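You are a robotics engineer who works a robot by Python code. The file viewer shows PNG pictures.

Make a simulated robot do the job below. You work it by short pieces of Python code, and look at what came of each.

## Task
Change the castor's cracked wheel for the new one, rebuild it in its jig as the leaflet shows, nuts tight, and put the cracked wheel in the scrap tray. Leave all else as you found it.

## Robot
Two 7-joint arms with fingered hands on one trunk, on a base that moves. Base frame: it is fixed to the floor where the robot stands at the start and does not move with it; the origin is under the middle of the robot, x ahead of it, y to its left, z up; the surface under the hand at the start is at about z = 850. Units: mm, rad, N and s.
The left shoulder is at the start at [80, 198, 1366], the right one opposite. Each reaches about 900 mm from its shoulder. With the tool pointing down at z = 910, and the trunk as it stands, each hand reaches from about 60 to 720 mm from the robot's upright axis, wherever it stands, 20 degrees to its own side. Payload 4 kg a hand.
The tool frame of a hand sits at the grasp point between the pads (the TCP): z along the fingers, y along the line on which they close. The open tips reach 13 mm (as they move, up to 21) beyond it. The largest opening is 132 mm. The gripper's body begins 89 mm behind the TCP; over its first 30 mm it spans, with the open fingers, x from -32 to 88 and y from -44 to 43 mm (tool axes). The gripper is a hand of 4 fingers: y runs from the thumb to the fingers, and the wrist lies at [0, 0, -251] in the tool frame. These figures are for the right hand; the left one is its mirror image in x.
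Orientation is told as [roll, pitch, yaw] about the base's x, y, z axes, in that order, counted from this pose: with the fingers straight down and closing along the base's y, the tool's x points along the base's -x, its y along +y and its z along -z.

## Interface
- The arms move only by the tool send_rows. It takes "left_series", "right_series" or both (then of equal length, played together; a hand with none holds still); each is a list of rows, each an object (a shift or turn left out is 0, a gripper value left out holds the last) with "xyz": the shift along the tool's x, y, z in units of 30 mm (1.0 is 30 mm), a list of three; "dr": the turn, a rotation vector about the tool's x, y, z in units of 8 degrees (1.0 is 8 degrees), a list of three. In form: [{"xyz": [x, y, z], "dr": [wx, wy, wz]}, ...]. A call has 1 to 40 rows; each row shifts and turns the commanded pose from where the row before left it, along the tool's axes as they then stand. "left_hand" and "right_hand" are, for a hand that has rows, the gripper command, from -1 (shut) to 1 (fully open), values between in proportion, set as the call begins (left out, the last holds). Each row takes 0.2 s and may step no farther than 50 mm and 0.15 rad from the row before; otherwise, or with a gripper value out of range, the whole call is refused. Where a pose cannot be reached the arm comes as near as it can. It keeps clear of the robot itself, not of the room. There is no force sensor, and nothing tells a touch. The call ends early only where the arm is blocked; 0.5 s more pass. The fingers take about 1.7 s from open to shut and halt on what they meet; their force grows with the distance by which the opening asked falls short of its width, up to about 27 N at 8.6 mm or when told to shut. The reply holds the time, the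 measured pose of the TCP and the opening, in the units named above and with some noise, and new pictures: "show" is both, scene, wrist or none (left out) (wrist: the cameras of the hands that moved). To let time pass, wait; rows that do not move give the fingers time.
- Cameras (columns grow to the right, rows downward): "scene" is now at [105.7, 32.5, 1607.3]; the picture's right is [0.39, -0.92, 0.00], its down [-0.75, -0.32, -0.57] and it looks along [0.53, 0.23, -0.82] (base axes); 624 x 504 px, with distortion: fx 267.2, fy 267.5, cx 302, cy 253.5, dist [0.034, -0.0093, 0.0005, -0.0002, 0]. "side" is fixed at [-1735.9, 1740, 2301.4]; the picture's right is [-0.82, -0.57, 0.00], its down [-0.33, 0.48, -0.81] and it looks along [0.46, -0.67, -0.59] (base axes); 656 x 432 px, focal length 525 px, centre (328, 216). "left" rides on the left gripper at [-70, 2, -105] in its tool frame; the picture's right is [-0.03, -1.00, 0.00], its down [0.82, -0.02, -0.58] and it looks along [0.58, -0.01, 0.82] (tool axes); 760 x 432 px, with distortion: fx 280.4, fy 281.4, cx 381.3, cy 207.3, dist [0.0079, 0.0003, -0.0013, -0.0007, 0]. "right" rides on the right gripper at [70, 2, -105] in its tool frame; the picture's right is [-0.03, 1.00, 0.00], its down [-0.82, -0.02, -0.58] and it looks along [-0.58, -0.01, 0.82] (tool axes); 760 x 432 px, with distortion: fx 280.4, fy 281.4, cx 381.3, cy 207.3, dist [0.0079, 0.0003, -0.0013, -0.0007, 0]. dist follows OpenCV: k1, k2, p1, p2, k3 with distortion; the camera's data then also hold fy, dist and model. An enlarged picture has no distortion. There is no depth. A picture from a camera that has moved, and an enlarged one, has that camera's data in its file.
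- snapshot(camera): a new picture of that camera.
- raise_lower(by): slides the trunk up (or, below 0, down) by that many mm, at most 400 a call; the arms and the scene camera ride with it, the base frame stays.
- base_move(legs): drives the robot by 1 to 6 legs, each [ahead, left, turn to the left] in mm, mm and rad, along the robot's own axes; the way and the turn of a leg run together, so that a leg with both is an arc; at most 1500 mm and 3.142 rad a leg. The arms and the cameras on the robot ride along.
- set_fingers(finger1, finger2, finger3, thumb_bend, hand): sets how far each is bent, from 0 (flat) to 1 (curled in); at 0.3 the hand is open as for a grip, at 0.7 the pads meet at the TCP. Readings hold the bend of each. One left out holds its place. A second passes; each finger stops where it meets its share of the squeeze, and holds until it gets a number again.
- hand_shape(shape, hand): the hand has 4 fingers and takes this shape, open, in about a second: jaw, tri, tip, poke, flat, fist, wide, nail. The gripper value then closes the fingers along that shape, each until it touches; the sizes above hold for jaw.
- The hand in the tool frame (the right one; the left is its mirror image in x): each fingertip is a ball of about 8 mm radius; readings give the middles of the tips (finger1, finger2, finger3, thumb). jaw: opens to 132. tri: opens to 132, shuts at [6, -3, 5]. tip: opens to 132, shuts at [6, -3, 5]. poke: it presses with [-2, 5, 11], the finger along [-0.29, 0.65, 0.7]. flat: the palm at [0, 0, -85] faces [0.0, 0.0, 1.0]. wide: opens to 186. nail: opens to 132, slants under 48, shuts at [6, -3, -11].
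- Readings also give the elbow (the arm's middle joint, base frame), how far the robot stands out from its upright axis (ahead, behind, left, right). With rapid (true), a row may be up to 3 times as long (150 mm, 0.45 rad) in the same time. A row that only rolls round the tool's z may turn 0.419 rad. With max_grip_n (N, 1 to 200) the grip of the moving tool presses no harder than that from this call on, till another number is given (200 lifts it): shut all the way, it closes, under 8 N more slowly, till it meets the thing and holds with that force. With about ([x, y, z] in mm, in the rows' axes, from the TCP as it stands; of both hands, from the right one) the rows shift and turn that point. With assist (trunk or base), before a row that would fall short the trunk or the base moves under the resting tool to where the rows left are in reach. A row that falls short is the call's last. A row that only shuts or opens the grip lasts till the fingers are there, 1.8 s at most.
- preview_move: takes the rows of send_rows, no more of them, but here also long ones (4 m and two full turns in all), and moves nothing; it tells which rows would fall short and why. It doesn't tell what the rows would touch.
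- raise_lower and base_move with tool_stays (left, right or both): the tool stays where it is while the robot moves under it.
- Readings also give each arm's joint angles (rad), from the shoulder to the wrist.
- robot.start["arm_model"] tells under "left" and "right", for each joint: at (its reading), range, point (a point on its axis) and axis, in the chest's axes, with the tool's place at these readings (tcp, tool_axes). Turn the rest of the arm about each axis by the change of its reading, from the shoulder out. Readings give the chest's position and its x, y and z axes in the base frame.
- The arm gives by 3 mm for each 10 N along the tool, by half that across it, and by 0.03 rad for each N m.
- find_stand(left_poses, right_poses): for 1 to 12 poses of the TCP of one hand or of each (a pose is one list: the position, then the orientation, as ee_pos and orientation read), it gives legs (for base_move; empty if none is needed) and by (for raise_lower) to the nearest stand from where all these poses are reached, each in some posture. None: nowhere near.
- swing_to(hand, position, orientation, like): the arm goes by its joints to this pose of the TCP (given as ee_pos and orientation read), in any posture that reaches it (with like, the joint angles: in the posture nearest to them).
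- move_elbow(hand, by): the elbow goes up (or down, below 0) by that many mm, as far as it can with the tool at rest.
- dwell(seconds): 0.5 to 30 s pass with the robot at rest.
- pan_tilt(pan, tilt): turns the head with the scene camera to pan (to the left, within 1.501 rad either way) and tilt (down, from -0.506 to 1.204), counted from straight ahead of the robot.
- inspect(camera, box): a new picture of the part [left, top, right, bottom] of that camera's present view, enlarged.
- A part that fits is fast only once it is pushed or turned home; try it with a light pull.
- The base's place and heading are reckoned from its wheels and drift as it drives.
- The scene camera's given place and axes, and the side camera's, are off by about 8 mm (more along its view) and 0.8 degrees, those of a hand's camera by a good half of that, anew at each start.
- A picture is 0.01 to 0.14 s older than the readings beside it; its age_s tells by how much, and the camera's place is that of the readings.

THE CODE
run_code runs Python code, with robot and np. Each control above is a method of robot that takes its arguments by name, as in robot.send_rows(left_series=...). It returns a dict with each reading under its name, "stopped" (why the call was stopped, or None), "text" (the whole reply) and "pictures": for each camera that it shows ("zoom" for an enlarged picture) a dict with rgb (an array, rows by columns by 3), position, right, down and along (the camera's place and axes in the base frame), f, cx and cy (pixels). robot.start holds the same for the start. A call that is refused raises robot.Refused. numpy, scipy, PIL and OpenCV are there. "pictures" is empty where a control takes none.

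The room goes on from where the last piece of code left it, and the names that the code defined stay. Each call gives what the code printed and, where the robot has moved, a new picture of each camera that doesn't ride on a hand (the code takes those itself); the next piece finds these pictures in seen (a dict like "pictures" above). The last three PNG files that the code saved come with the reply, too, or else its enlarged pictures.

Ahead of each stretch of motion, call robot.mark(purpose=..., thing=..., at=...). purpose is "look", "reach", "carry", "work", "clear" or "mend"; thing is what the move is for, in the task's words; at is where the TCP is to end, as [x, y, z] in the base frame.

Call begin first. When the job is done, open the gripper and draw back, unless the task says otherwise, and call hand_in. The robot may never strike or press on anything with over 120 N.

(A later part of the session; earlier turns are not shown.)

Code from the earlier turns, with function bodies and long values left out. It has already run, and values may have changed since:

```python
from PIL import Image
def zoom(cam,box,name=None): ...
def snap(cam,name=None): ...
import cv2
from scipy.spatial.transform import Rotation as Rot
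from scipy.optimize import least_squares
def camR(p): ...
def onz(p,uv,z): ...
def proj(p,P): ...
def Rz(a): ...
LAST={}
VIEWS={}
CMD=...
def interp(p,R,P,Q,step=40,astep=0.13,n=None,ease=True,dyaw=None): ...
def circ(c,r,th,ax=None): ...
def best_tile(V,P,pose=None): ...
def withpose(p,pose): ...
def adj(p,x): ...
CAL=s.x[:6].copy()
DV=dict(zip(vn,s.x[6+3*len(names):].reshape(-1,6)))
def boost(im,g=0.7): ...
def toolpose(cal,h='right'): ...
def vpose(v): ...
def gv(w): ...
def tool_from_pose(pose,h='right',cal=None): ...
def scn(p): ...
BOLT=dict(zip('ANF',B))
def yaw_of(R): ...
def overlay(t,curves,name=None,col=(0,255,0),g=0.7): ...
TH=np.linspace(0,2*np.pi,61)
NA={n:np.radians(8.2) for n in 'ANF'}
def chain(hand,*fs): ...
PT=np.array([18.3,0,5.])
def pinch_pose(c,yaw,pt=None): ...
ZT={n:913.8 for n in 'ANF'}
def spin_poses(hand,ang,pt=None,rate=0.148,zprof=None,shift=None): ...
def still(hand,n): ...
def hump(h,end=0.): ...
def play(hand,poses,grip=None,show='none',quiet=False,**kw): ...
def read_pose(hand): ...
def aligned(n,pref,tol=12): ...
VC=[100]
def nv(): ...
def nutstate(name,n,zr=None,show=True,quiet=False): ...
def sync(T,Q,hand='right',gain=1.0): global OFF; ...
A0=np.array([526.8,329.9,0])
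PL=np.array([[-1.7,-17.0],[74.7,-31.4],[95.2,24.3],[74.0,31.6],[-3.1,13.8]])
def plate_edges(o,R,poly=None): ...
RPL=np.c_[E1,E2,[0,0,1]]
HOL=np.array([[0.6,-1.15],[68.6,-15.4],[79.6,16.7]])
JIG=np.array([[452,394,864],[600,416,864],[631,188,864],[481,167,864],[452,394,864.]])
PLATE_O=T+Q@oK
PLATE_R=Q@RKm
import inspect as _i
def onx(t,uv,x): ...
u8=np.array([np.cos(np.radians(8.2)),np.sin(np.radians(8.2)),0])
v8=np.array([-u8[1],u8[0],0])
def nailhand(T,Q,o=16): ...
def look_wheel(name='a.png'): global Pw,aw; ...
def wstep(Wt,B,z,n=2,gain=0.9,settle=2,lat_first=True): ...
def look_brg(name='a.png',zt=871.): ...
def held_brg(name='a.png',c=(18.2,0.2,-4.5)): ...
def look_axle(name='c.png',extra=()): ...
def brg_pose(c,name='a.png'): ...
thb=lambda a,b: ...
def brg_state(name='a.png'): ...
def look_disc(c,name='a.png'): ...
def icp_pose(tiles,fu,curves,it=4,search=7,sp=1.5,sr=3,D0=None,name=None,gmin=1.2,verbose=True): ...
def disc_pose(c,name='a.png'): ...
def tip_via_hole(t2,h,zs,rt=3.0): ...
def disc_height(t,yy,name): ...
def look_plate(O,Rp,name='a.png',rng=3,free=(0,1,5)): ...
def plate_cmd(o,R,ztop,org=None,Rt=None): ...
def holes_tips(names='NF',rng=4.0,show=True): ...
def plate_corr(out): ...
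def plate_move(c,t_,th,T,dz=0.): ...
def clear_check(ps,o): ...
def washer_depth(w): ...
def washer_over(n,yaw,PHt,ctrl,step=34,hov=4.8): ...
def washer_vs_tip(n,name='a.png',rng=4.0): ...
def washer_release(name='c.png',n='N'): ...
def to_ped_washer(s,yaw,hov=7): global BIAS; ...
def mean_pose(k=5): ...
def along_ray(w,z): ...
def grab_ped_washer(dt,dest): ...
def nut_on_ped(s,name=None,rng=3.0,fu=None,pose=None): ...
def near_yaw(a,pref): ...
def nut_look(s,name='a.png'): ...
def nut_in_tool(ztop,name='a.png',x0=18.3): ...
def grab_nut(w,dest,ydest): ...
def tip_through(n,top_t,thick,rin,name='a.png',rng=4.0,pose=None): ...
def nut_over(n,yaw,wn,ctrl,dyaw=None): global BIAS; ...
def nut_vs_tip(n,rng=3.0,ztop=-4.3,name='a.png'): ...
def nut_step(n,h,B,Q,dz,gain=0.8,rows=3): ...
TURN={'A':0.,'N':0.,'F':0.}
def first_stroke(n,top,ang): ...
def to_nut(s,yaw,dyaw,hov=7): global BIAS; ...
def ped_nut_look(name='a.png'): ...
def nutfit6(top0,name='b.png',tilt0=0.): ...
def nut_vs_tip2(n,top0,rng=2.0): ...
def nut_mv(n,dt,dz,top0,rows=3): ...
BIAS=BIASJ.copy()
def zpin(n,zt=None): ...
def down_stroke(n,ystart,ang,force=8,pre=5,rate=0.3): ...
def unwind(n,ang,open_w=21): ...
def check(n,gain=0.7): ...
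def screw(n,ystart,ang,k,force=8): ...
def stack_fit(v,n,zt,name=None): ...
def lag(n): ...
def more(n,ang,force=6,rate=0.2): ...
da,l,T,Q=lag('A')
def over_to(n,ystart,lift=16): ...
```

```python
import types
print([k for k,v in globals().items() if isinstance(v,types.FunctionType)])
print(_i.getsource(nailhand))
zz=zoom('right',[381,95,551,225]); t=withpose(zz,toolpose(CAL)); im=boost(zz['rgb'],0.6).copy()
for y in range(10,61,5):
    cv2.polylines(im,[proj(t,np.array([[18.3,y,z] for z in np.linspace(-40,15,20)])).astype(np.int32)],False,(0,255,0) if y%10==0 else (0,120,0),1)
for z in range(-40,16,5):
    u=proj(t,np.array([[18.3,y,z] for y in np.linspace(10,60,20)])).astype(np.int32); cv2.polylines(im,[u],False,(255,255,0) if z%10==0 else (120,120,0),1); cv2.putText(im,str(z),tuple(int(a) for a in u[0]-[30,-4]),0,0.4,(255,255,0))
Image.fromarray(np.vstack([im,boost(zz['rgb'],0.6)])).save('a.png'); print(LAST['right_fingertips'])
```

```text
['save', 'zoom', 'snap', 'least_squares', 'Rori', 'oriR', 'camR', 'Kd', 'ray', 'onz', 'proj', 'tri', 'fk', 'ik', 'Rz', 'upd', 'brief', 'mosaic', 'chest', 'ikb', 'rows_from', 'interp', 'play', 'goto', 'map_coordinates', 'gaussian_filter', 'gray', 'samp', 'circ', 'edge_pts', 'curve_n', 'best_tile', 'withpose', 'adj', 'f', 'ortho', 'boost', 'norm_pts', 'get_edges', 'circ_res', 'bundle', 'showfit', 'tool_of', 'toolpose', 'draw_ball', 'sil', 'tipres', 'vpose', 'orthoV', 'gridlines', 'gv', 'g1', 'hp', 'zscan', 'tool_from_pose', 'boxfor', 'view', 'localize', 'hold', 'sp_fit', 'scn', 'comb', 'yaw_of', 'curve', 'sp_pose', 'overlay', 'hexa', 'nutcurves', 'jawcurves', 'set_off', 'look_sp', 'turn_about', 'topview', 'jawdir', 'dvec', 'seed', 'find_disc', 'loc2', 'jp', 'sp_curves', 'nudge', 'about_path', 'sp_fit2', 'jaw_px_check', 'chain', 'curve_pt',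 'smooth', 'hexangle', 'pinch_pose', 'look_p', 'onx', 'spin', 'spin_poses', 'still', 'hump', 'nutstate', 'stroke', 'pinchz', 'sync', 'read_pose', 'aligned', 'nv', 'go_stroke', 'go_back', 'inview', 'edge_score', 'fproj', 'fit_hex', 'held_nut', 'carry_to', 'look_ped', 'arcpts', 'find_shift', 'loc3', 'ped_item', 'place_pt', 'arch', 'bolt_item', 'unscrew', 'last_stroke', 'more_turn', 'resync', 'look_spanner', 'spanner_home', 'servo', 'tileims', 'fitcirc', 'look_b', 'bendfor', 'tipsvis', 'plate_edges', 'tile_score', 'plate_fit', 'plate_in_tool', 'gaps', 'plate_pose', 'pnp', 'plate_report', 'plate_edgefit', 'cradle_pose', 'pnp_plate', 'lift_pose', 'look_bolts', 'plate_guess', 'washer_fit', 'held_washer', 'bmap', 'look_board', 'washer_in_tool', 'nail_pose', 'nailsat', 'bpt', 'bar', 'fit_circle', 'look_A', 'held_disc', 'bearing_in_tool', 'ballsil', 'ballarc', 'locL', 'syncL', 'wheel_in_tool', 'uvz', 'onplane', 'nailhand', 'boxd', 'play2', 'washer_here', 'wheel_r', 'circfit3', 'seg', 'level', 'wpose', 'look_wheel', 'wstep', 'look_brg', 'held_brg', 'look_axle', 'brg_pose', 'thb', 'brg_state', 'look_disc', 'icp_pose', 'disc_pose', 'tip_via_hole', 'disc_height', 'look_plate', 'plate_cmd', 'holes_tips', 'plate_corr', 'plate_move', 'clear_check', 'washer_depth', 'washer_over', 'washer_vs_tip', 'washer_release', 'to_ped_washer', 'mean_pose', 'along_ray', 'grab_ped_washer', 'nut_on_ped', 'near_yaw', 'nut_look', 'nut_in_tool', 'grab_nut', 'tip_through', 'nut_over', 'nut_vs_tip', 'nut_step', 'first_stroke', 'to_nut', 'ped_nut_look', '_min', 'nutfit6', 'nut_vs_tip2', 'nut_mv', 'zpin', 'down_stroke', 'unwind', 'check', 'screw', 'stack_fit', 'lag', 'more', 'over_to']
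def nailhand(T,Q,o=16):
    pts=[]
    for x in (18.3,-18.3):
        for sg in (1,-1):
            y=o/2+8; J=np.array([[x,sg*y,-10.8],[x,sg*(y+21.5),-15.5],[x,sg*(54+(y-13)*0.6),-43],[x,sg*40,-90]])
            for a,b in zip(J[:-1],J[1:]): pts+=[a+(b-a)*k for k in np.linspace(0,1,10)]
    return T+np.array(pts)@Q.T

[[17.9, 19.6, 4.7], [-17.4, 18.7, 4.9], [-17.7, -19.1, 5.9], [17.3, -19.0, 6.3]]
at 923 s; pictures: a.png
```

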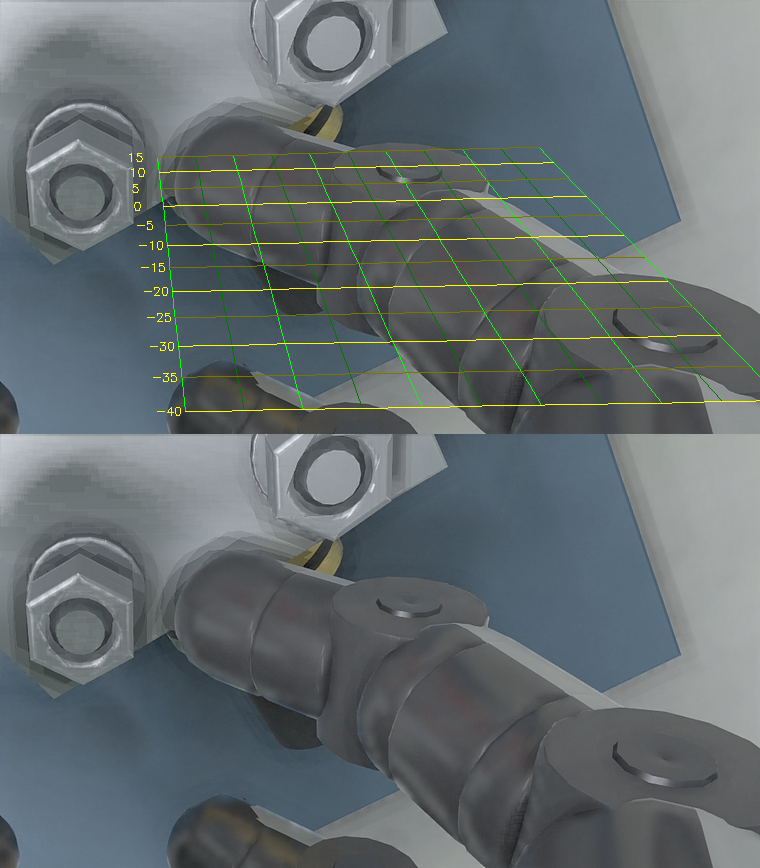

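```python
print(onx(t,[409,170],27.5) if True else '')
def jawpts(T,Q,yn,yf):
    pts=[]
    for x,y in ((18.3,yn),(-18.3,yf)):
        for sg in (1,-1):
            J=np.array([[x,sg*y,5],[x,sg*(y+17.5),-11],[x,sg*(y+30),-42]])
            for a,b in zip(J[:-1],J[1:]): pts+=[a+(b-a)*k for k in np.linspace(0,1,14)]
    return T+np.array(pts)@Q.T
def jclear(n,psi,z,yn,yf,tops):
    P,Q=pinch_pose([*BOLT[n][:2],z],psi); H=jawpts(P,Q,yn,yf); d=99
    for m in 'ANF':
        if m==n: continue
        rr=np.linalg.norm(H[:,:2]-BOLT[m][:2],axis=1)
        for rad,zt in ((7.5,tops[m]),(3.7,919.5)): d=min(d,(np.hypot(np.maximum(0,rr-rad),np.maximum(0,H[:,2]-zt))-8.5).min())
    return round(float(d),1)
for n,tops,rg in (('N',{'A':914,'F':919.6},range(270,49,-10)),('F',{'A':914,'N':913.9},range(140,-81,-10))):
    print(n,list(rg))
    for lab,z,yn,yf in (('shut 914.4',914.4,14.5,8),('shut 916',916,14.5,8),('open 914.4',914.4,18.5,18.5),('open 920.5',920.5,18.5,18.5)):
        print('  ',lab,[jclear(n,np.radians(a),z,yn,yf,tops) for a in rg])
```

```text
[ 27.5   34.62 -12.04]
N [270, 260, 250, 240, 230, 220, 210, 200, 190, 180, 170, 160, 150, 140, 130, 120, 110, 100, 90, 80, 70, 60, 50]
   shut 914.4 [-3.7, -1.6, 1.7, 5.6, 9.4, 12.9, 15.6, 18.1, 20.5, 19.0, 16.5, 14.0, 10.8, 7.0, 3.1, -0.5, -3.1, -4.2, -3.7, -1.6, 1.7, 2.5, -2.5]
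   shut 916 [-2.6, -0.7, 2.3, 5.9, 9.5, 12.9, 15.6, 18.1, 20.5, 19.0, 16.5, 14.0, 10.8, 7.3, 3.6, 0.3, -2.0, -3.0, -2.6, -0.7, 2.3, 3.3, -1.8]
   open 914.4 [-6.1, -3.5, 0.7, 5.1, 9.3, 12.9, 16.1, 19.2, 22.2, 20.3, 17.3, 12.0, 9.7, 6.7, 2.3, -2.0, -5.4, -6.9, -6.1, -3.5, 0.7, -0.3, -4.7]
   open 920.5 [-2.0, -0.2, 2.7, 6.1, 9.6, 12.9, 16.1, 19.2, 22.2, 20.3, 17.3, 14.1, 10.9, 7.4, 3.9, 0.8, -1.5, -2.4, -2.0, -0.2, 2.7, 1.2, -3.9]
F [140, 130, 120, 110, 100, 90, 80, 70, 60, 50, 40, 30, 20, 10, 0, -10, -20, -30, -40, -50, -60, -70, -80]
   shut 914.4 [3.5, 5.2, 2.6, -0.1, -1.6, -0.9, 1.7, 4.2, 7.1, 10.1, 13.0, 15.6, 18.1, 20.5, 19.0, 16.5, 14.0, 11.2, 8.2, 5.2, 2.6, -0.1, -1.6]
   shut 916 [4.4, 5.9, 3.5, 0.9, -0.4, 0.2, 2.5, 4.9, 7.6, 10.5, 13.2, 15.7, 18.2, 20.6, 19.1, 16.6, 14.1, 11.5, 8.7, 5.9, 3.5, 0.9, -0.4]
   open 914.4 [-0.9, 3.8, 0.6, -2.3, -4.2, -3.3, -0.4, 2.5, 6.0, 9.6, 12.9, 16.1, 19.2, 22.2, 20.3, 17.3, 14.1, 10.8, 7.3, 3.8, 0.6, -2.3, -4.2]
   open 920.5 [1.9, 6.3, 4.0, 1.5, 0.3, 0.8, 3.0, 5.4, 7.9, 10.8, 13.9, 17.0, 20.0, 22.9, 21.1, 18.1, 15.0, 11.9, 9.0, 6.3, 4.0, 1.5, 0.3]
at 923 s; pictures: none, as the robot has not moved
```

```python
def unwind(n,ang,open_w=21,h=1.5):
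    z=zpin(n); p,R=CMD['right']; c=p+R@PT
    ps=still('right',2)+spin_poses('right',ang,rate=0.36,zprof=hump(h,z-c[2]))
    return play('right',ps+[ps[-1]],grip=gv(open_w),rapid=True,quiet=True,max_grip_n=10)
def screw2(n,ystart,yend,k,force=8,h=1.5):
    for i in range(k):
        y0=aligned(n,ystart,6)
        r=down_stroke(n,y0,y0-yend,force)
        if r['stopped'] or (r['right_fingertips'][0][1]-r['right_fingertips'][3][1])<17: return False
        r=unwind(n,ystart-yend,h=h)
        if r['stopped']: return False
        ok,da,zm=check(n)
        if not ok or abs(da)>12: return False
    return True
robot.mark(purpose='work',thing='nut',at=list(CMD['right'][0]))
print(screw2('N',np.radians(248),np.radians(127),3),TURN,ZT)
```

```text
stroke t 926 turn 280 pinch [17.2, 12.2, 5.6] [18.0, -11.4, 5.3] err [-0.  -0.2  1.2]
hex score 2.8 angle 13 top 917.98 nut centre in tool [18.3 -0.2  5.4] found [2.4]
    expected top 919.18, angle off by 6
  stroke t 932 turn 400 pinch [17.6, 12.5, 6.2] [17.9, -12.0, 6.2] err [-1.1  1.   1.6]
hex score 2.8 angle 21 top 918.77 nut centre in tool [17.3  1.   5.7] found [2.3]
    expected top 918.77, angle off by 14
False {'A': np.float64(1784.0), 'N': np.float64(386.00000000000006), 'F': np.float64(160.0)} {'A': 914.4, 'N': np.float64(918.8152777777779), 'F': 919.6}
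at 936 s; pictures: scene, side, a.png
```

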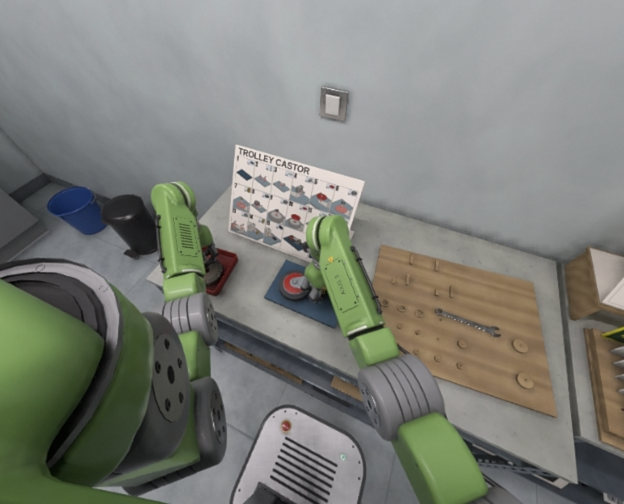

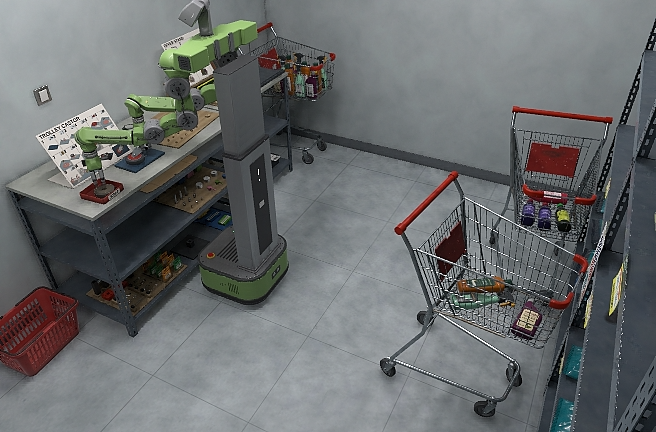

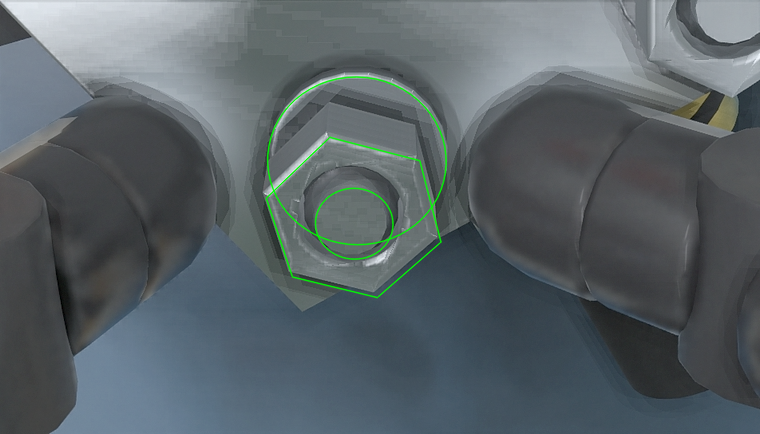

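```python
def screw2(n,ystart,yend,k,force=9,h=1.5):
    for i in range(k):
        y0=aligned(n,ystart,3)
        z=zpin(n); ang=y0-yend; z2=zpin(n,ZT[n]-1.25*ang/2/np.pi); P,Q=pinch_pose([*BOLT[n][:2],z],y0)
        ps=chain('right',lambda:interp(*CMD['right'],P,Q,n=2),lambda:still('right',3),lambda:spin_poses('right',-ang,rate=0.3,zprof=lambda a:(z2-z)*a))
        r=play('right',ps,grip=-1,max_grip_n=force,rapid=True,quiet=True); tips=r['right_fingertips']
        ZT[n]-=1.25*ang/2/np.pi; NA[n]-=ang; TURN[n]+=np.degrees(ang)
        print('  stroke t %.0f'%r['time_s'],'turn %.0f'%TURN[n],'pinch',tips[0][1],tips[3][1],'err',(read_pose('right')[0]-CMD['right'][0]).round(1))
        if r['stopped'] or (tips[0][1]-tips[3][1])<17: return False
        r=unwind(n,ystart-yend,h=h)
        if r['stopped']: return False
        ok,da,zm=check(n)
        if not ok or abs(da)>17: return False
    return True
print(screw2('N',np.radians(248),np.radians(127),4),TURN,ZT)
```

```text
stroke t 939 turn 510 pinch 12.0 -12.0 err [ 1.3 -0.  -0. ]
hex score 3.1 angle 30 top 917.48 nut centre in tool [22.4 -1.1  5.1] found [2.3]
    expected top 918.38, angle off by 13
  stroke t 945 turn 621 pinch 12.8 -8.3 err [1.4 1.6 0.6]
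hex score 1.9 angle 45 top 917.70 nut centre in tool [21.8 -0.3  7.1] found [2.2]
    expected top 918.00, angle off by 19
False {'A': np.float64(1784.0), 'N': np.float64(602.0), 'F': np.float64(160.0)} {'A': 914.4, 'N': np.float64(918.0652777777779), 'F': 919.6}
at 949 s; pictures: scene, side, a.png
```

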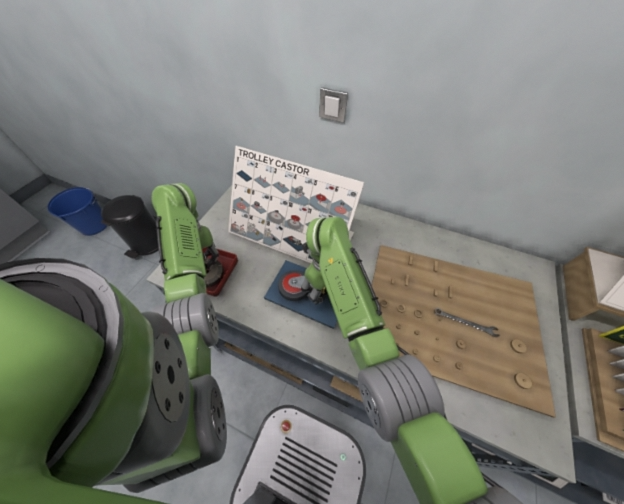

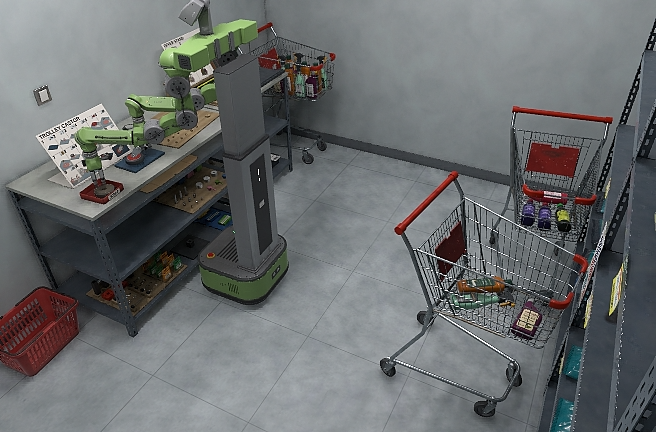

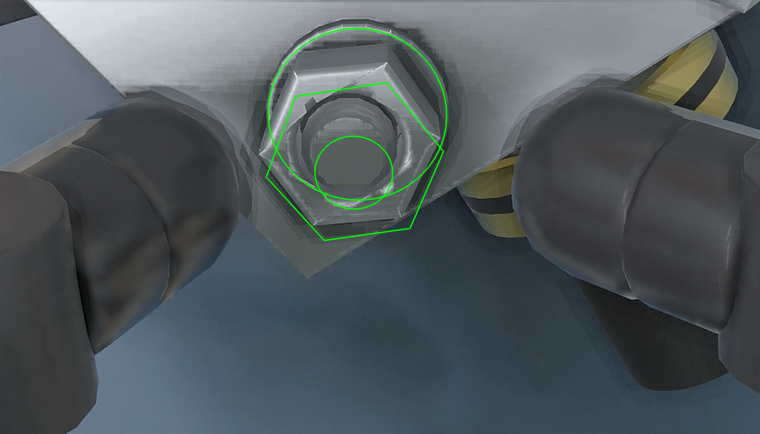

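```python
fu=snap('right'); Image.fromarray(fu['rgb']).save('a.png')
Image.fromarray(boost(zoom('scene',[272,264,342,312])['rgb'],0.8)).save('b.png'); Image.fromarray(boost(zoom('side',[118,138,160,166])['rgb'],0.8)).save('c.png')
print(read_pose('right')[0],CMD['right'][0])
for v in ['w%d'%(VC[0]-k) for k in (4,3,2,1,0)]:
    print(v,tool_from_pose(vpose(v))[0],camR(VIEWS[v]['full'])@DV[v][:3],VIEWS[v]['cmd'][0])
```

```text
[538.68 246.02 919.7 ] [537.1  242.95 920.87]
w234 [537.23 246.01 921.28] [ 2.43 -1.47 -1.55] [537.28 245.51 922.95]
w235 [538.08 245.13 920.06] [ 2.04 -0.7  -1.89] [537.86 245.26 920.53]
w236 [537.25 246.63 921.31] [ 1.7  -1.97 -1.03] [537.86 245.26 920.12]
w237 [537.4  241.07 919.4 ] [ 0.54 -2.88 -0.34] [537.86 245.26 919.73]
w238 [536.77 241.96 921.49] [ 0.31 -5.02  0.96] [537.86 245.26 919.4 ]
at 949 s; pictures: a.png, b.png, c.png
```

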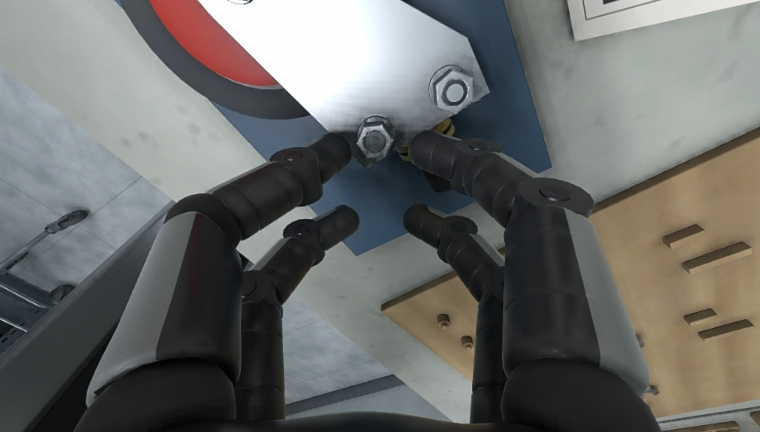

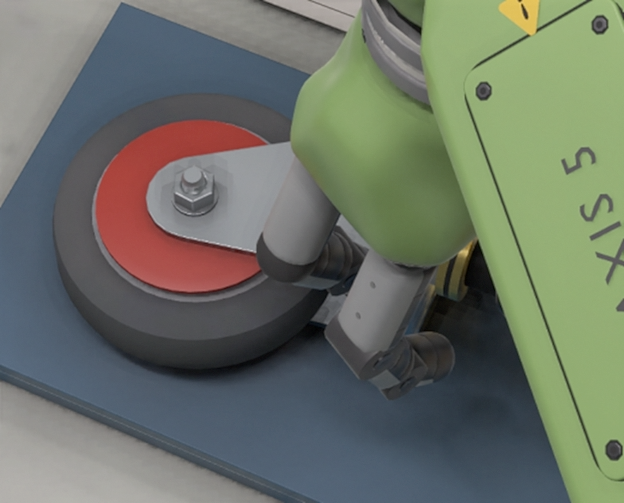

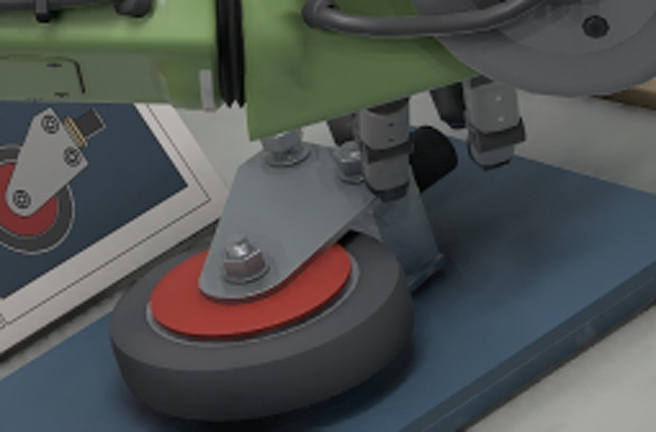

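```python
print(PL,HOL,A0,RPL,PLATE_O,PLATE_R,JIG,sep='\n')
fu=snap('right'); pose=adj(fu,CAL+np.r_[camR(fu).T@BIAS,0,0,0]); print(tool_from_pose(pose)[0])
t=withpose(zoom('right',[250,10,520,165]),pose)
Oh=np.array([*BOLT['A'][:2],905.7])
cv=list(plate_edges(Oh,RPL))+[circ(BOLT[n],3.1,TH) for n in 'ANF']
im1=overlay(t,cv,None,g=0.8)
ts=scn(zoom('scene',[272,264,342,312])); im2=overlay(ts,cv+[circ([*BOLT['A'][:2],901.],35,TH)],None,g=0.8)
Image.fromarray(cv2.resize(im1,None,fx=2,fy=2,interpolation=cv2.INTER_CUBIC)).save('a.png'); Image.fromarray(im2).save('b.png')
```

```text
[[ -1.7 -17. ]
 [ 74.7 -31.4]
 [ 95.2  24.3]
 [ 74.   31.6]
 [ -3.1  13.8]]
[[  0.6   -1.15]
 [ 68.6  -15.4 ]
 [ 79.6   16.7 ]]
[526.8 329.9   0. ]
[[ 0.46  0.89  0.  ]
 [-0.89  0.46  0.  ]
 [ 0.    0.    1.  ]]
[710.65  91.5  871.  ]
[[ 0.56  0.83 -0.  ]
 [-0.83  0.56  0.  ]
 [-0.    0.    1.  ]]
[[452. 394. 864.]
 [600. 416. 864.]
 [631. 188. 864.]
 [481. 167. 864.]
 [452. 394. 864.]]
[537.68 244.25 919.99]
at 949 s; pictures: a.png, b.png
```

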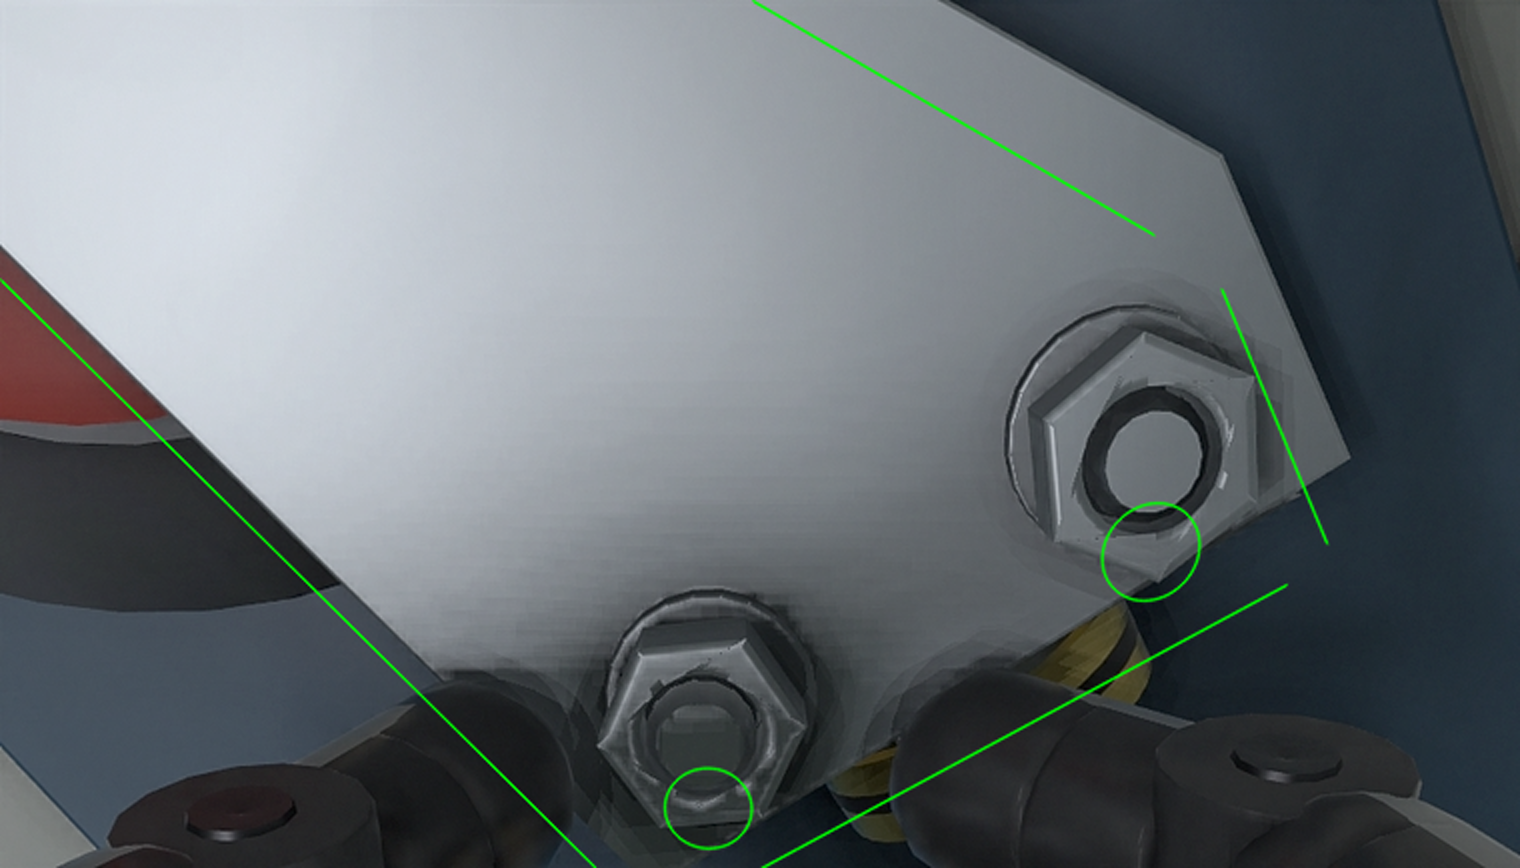

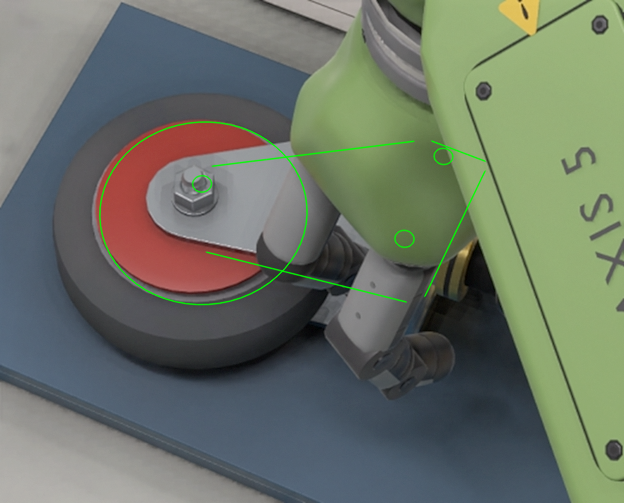

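```python
def feats(fu0,pose0,fu1):
    g0=cv2.cvtColor(fu0['rgb'],cv2.COLOR_RGB2GRAY); g1=cv2.cvtColor(fu1['rgb'],cv2.COLOR_RGB2GRAY); return g0,g1
f0=VIEWS['w236']['full']; f1=snap('right')
Image.fromarray(np.vstack([f0['rgb'],f1['rgb']])).save('a.png')
z1=zoom('right',[420,25,500,125]); z2=zoom('right',[340,105,410,175]); z3=zoom('right',[190,0,300,62])
Image.fromarray(np.vstack([boost(z1['rgb'],0.7),boost(z2['rgb'],0.7),boost(z3['rgb'],0.9)])).save('b.png')
print(VIEWS['w236'].keys())
```

```text
dict_keys(['full', 'tiles', 'read', 'cam', 'cmd', 'obs'])
at 949 s; pictures: a.png, b.png
```

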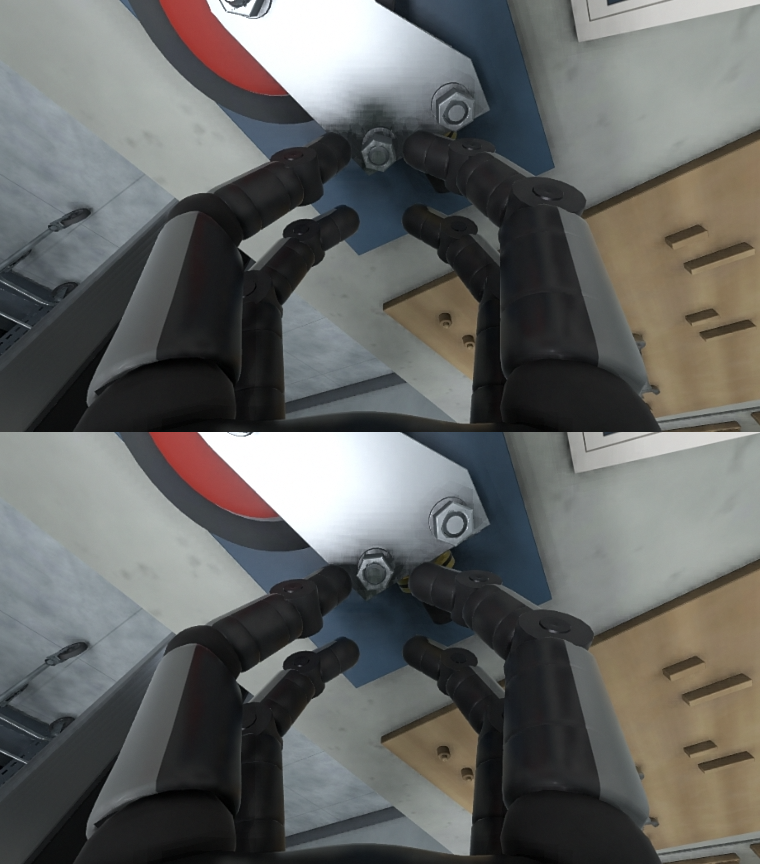

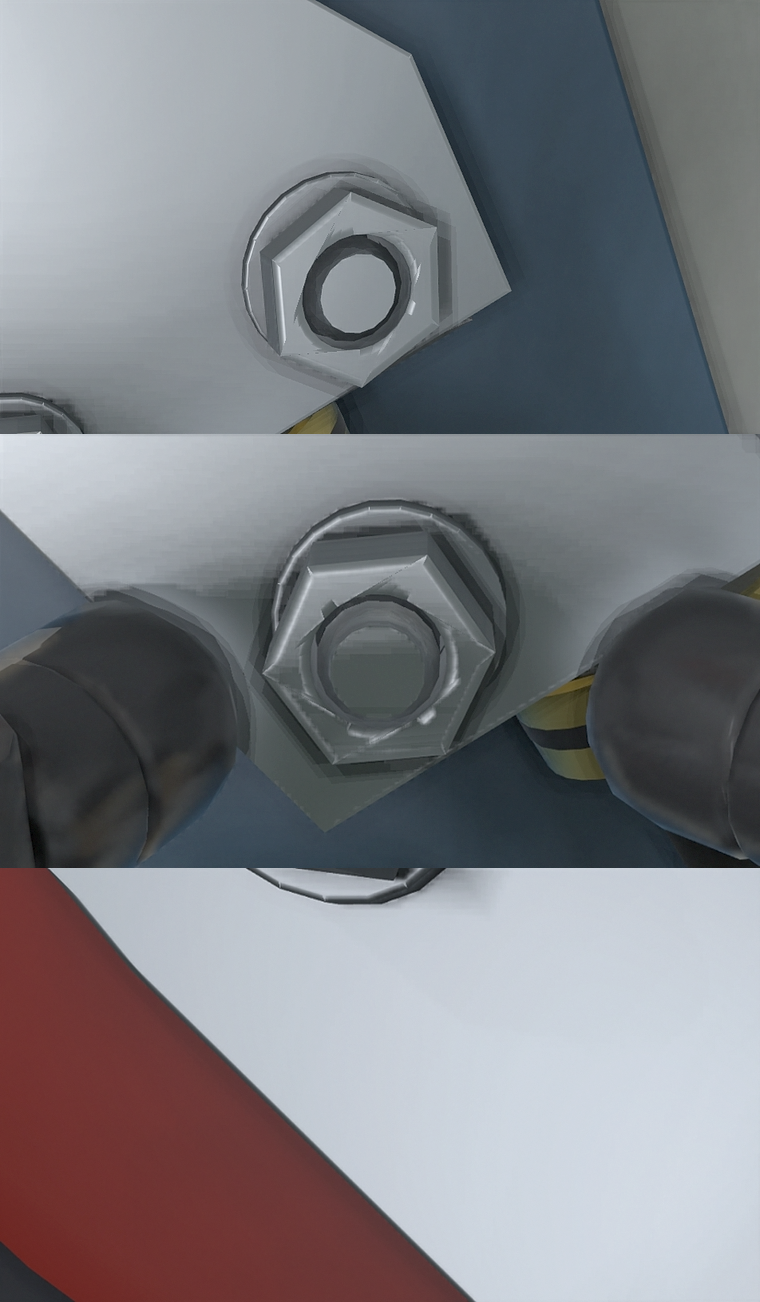

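```python
def register(f0,pose0,f1):
    g0=cv2.cvtColor(f0['rgb'],cv2.COLOR_RGB2GRAY); g1=cv2.cvtColor(f1['rgb'],cv2.COLOR_RGB2GRAY)
    pts=[((554,167),864),((359,254),864),((384,304),860),((579,41),849.5),((445,320),868),((468,342),868),((706,228),862),((668,241),862),((750,246),862),((686,264),862),((715,312),862),((703,334),862),((160,157),849),((585,217),860)]
    p0=np.float32([p for p,_ in pts[:13]]); p1,st,er=cv2.calcOpticalFlowPyrLK(g0,g1,p0,None,winSize=(15,15),maxLevel=1)
    X=np.array([onz(withpose(f0,pose0),p,z) for p,(_,z) in zip(p0,pts)]); D0=np.r_[camR(f1).T@BIAS,0,0,0]
    s=least_squares(lambda D:np.r_[(proj(withpose(f1,adj(f1,CAL+D)),X)-p1).ravel()/0.2,(D-D0)[:3]/3,D[3:]/5],D0,loss='soft_l1')
    print((s.fun[:-6]*0.2).round(1)); return adj(f1,CAL+s.x)
ps0=vpose('w236'); ps1=register(f0,ps0,f1); T1,Q1_=tool_from_pose(ps1); print('T',T1,'read',read_pose('right')[0])
g0=cv2.cvtColor(f0['rgb'],cv2.COLOR_RGB2GRAY)
cn=cv2.cornerSubPix(g0,np.float32([[471,58],[490,110],[369,178]]),(3,3),(-1,-1),(3,30,0.01)); print(cn)
CN=np.array([onz(withpose(f0,ps0),c,905.7) for c in cn]); print(CN,Oh+np.c_[PL[[3,2,1]],np.zeros(3)]@RPL.T)
obs=[(withpose(z1,ps1),BOLT['F'],(358,293),1),(withpose(z1,ps1),CN[0],(412,54),.4),(withpose(z1,ps1),CN[1],(511,290),.4),(withpose(z2,ps1),BOLT['N'],(378,242),1),(withpose(z2,ps1),CN[2],(325,397),.3),(ts,BOLT['A'],(194,177),1.5)]
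piv=np.array([*BOLT['A'][:2],859.])
def mv(x,X): return piv+x[:3]+(np.array(X)-piv)@Rot.from_rotvec(x[3:]/60).as_matrix().T
s=least_squares(lambda x:np.concatenate([w*(proj(t_,mv(x,X))-np.array(px))/3 for t_,X,px,w in obs]+[x[:3]/1.0]),np.zeros(6)); x=s.x; print(s.fun.round(1))
rv=x[3:]/60; print('shift',x[:3],'rot deg about u,v,z',np.degrees([rv@u8,rv@v8,rv[2]]))
for n in 'ANF':
    hd=np.array([*BOLT[n][:2],859.]); d=mv(x,hd)-hd; d2=mv(x,BOLT[n])-BOLT[n]; print(n,'head du,dv,dz',np.round([d@u8,d@v8,d[2]],1),'tip',np.round([d2@u8,d2@v8,d2[2]],1))
```

```text
[ 0.2 -0.1 -0.1  0.1 -0.3  0.1  0.1 -0.2 -0.1 -0.  -0.3  0.   0.3 -0.1 -0.1 -0.   0.  -0.1 -0.1  0.   0.   0.1 -0.1  0.1  7.5 16.9]
T [538.35 245.17 920.65] read [538.68 246.02 919.7 ]
[[470.19  58.63]
 [489.52 109.47]
 [368.63 175.26]]
[[589.78 279.58 905.7 ]
 [592.69 257.84 905.7 ]
 [533.28 249.97 905.7 ]] [[588.61 278.29 905.7 ]
 [591.92 256.11 905.7 ]
 [533.05 248.58 905.7 ]]
[ 0.4 -0.1 -0.1  0.1  0.1  0.4  0.4  0.6 -0.6 -0.5 -1.9 -0.1 -0.5  1.  -1.5]
shift [-0.48  1.01 -1.51] rot deg about u,v,z [-3.67  1.88  1.36]
A head du,dv,dz [-0.3  1.1 -1.5] tip [ 1.6  5.  -1.7]
N head du,dv,dz [1.4 1.4 2.6] tip [3.3 5.3 2.4]
F head du,dv,dz [1.3 2.2 1.5] tip [3.3 6.1 1.3]
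at 949 s; pictures: none, as the robot has not moved
```

```python
tipN=onz(withpose(z2,ps1),(378,242),924.3); tipF=onz(withpose(z1,ps1),(358,293),924.3)
for n,tp in (('N',tipN),('F',tipF)): d=tp-BOLT[n]; print(n,np.round([d@u8,d@v8,d[2]],1))
sync(T1,Q1_,gain=1.0); CMD['right'][0]=0.5*(T1+np.array([537.86,245.26,919.4]))
cN=tipN-[0,0,4.3]-0.3*v8
P,Qs=pinch_pose(cN+[0,0,0.5],np.radians(226)); p,Rc=CMD['right']
robot.mark(purpose='mend',thing='castor',at=list(P))
ps=[(p+[0,0,4],Rc)]+interp(p+[0,0,4],Rc,P,Qs,n=3)+[(P,Qs)]
r=play('right',ps)
fu=snap('right'); pose=adj(fu,CAL+np.r_[camR(fu).T@BIAS,0,0,0]); print(tool_from_pose(pose)[0])
t=withpose(zoom('right',[290,70,560,225]),pose)
im1=overlay(t,cv+[circ(tipN,3.1,TH),circ(tipF,3.1,TH)],None,g=0.8); Image.fromarray(cv2.resize(im1,None,fx=2,fy=2,interpolation=cv2.INTER_CUBIC)).save('a.png')
Image.fromarray(boost(zoom('side',[118,138,160,166])['rgb'],0.8)).save('c.png')
```

```text
N [3.9 6.3 4.8]
F [2.9 7.3 4.8]
t 950.5 r [533.4 258.1 924.8] err [-1.6  2.6 -0.7] rot [0. 0. 3.] w 21.4 j7 -2.264  
[534.2  256.57 923.31]
at 951 s; pictures: scene, side, a.png, c.png
```

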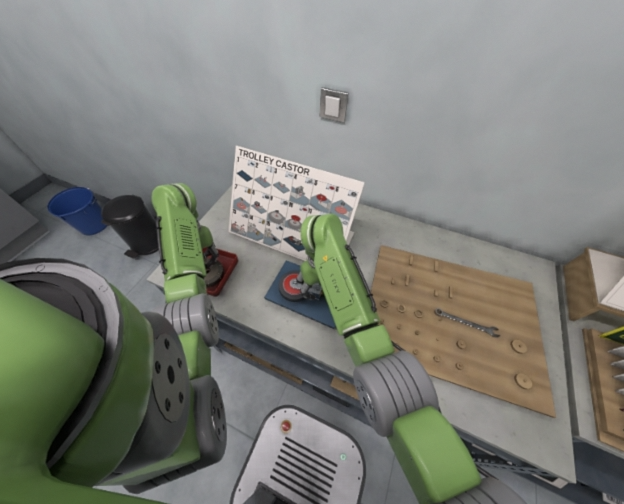

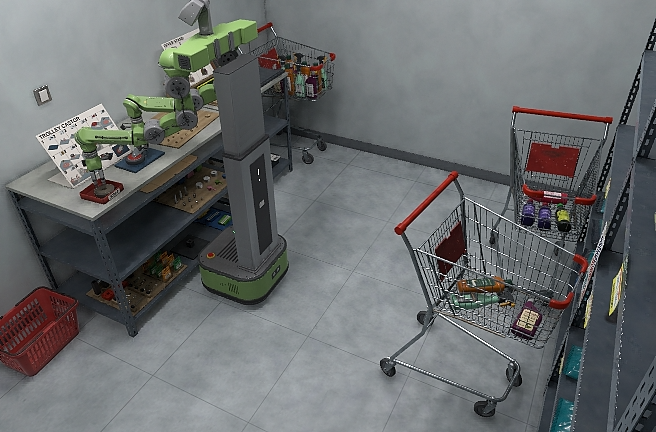

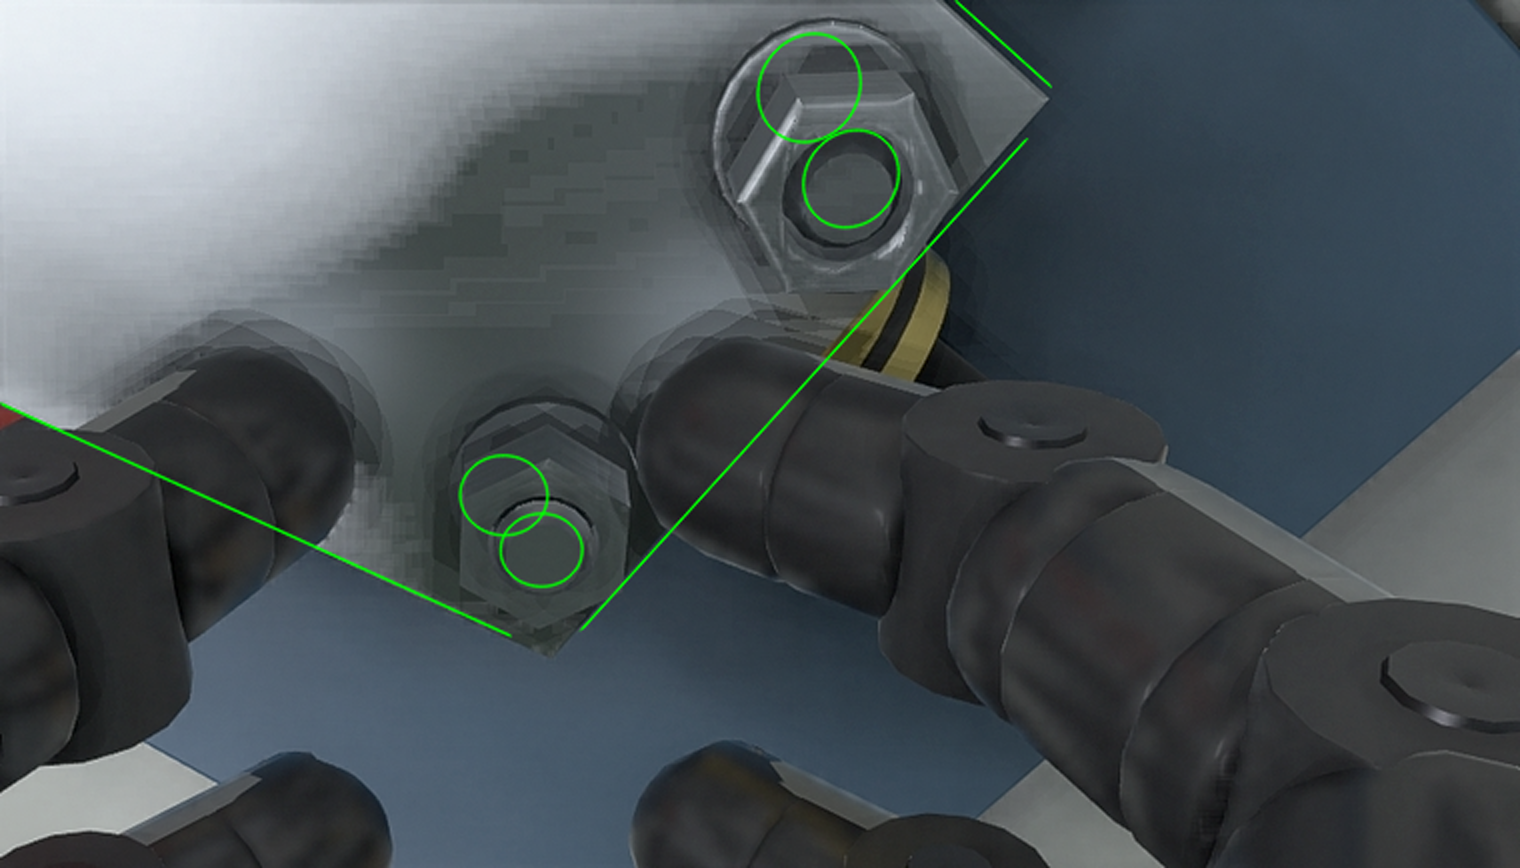

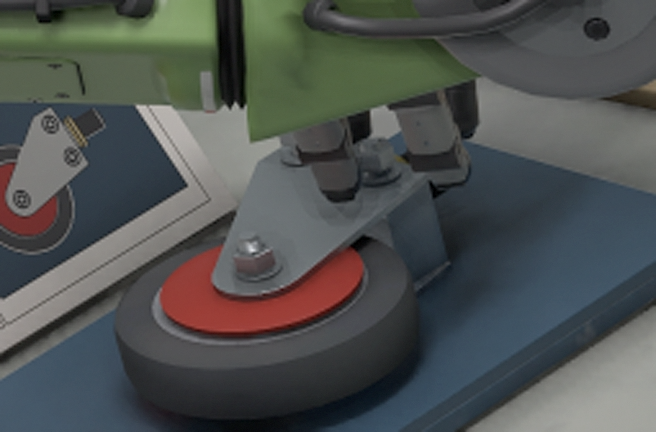

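```python
z0=ZT['N']; T,Q=nutstate(nv(),'N',zr=np.arange(z0-1.6,z0+1,.15)); ZT['N']=z0; sync(T,Q,gain=0.7)
y0=aligned('N',np.radians(226)); P,Qs=pinch_pose([*BOLT['N'][:2],916.0],y0)
robot.mark(purpose='work',thing='nut',at=list(P)); p,Rc=CMD['right']
r=play('right',[(np.r_[P[:2],p[2]],Qs),(P,Qs),(P,Qs)])
da,l,T,Q=lag('N'); sync(T,Q,gain=0.6)
```

```text
w239 TCP [534.68 257.29 922.82] off [-0.33  1.78 -2.68] bias [ 1.66 -2.12 -0.96] res [('bN', 1.9, [-0.0, -0.2])]
hex score 2.6 angle 42 top 917.32 nut centre in tool [10.5  3.8  8.8] found [1.9]
t 951.3 r [532.  252.9 921.2] err [0.9 2.9 0.2] rot [-3.  0. -2.] w 21.4 j7 -2.213  
hex score 1.7 angle 41 top 917.87 nut centre in tool [15.9  1.4  5.9] found [1.9]
   turn 603 top 918.06 lost -1 nut-hand -1 yaw -138 T-cmd [ 0.8  2.7 -0.5]
at 951 s; pictures: scene, side, a.png
```

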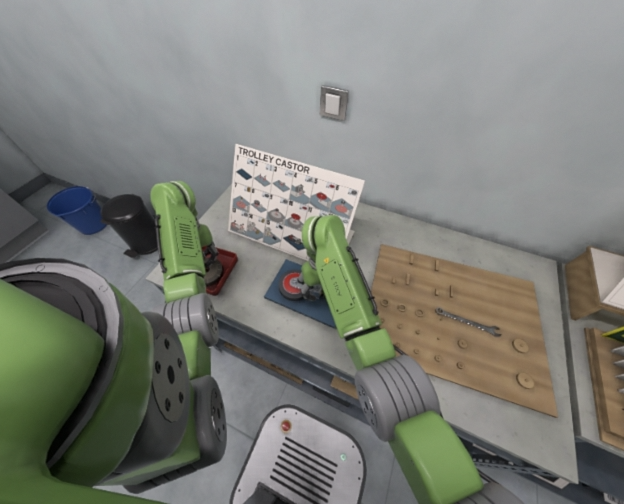

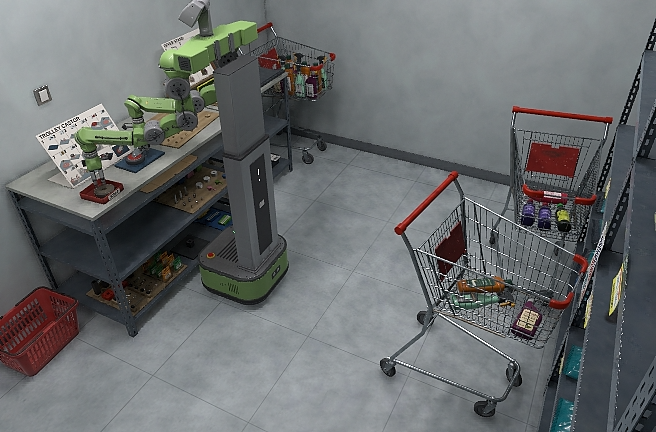

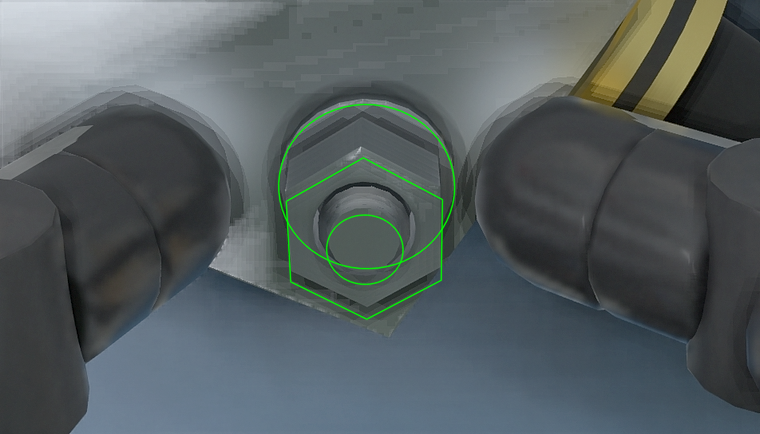

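```python
def crop(v,n):
    t=best_tile(VIEWS[v],BOLT[n],vpose(v)); u=proj(t,BOLT[n]-[0,0,3]); x,y=int(u[0]),int(u[1])
    im=boost(t['rgb'],0.5)[max(0,y-130):y+110,x-100:x+100]; im=cv2.resize(im,None,fx=1.5,fy=1.5,interpolation=cv2.INTER_CUBIC); im=np.ascontiguousarray(np.pad(im,((0,360-im.shape[0]),(0,0),(0,0))))
    cv2.putText(im,v,(5,15),0,0.5,(255,255,0)); return im
Image.fromarray(np.vstack([np.hstack([crop(v,'N') for v in ['w221','w234','w235','w236','w237']]),np.hstack([crop(v,'N') for v in ['w238','w239','w240']]+[crop('w225','A'),crop('w227','A')])])).save('a.png')
```

```text
at 951 s; pictures: a.png
```

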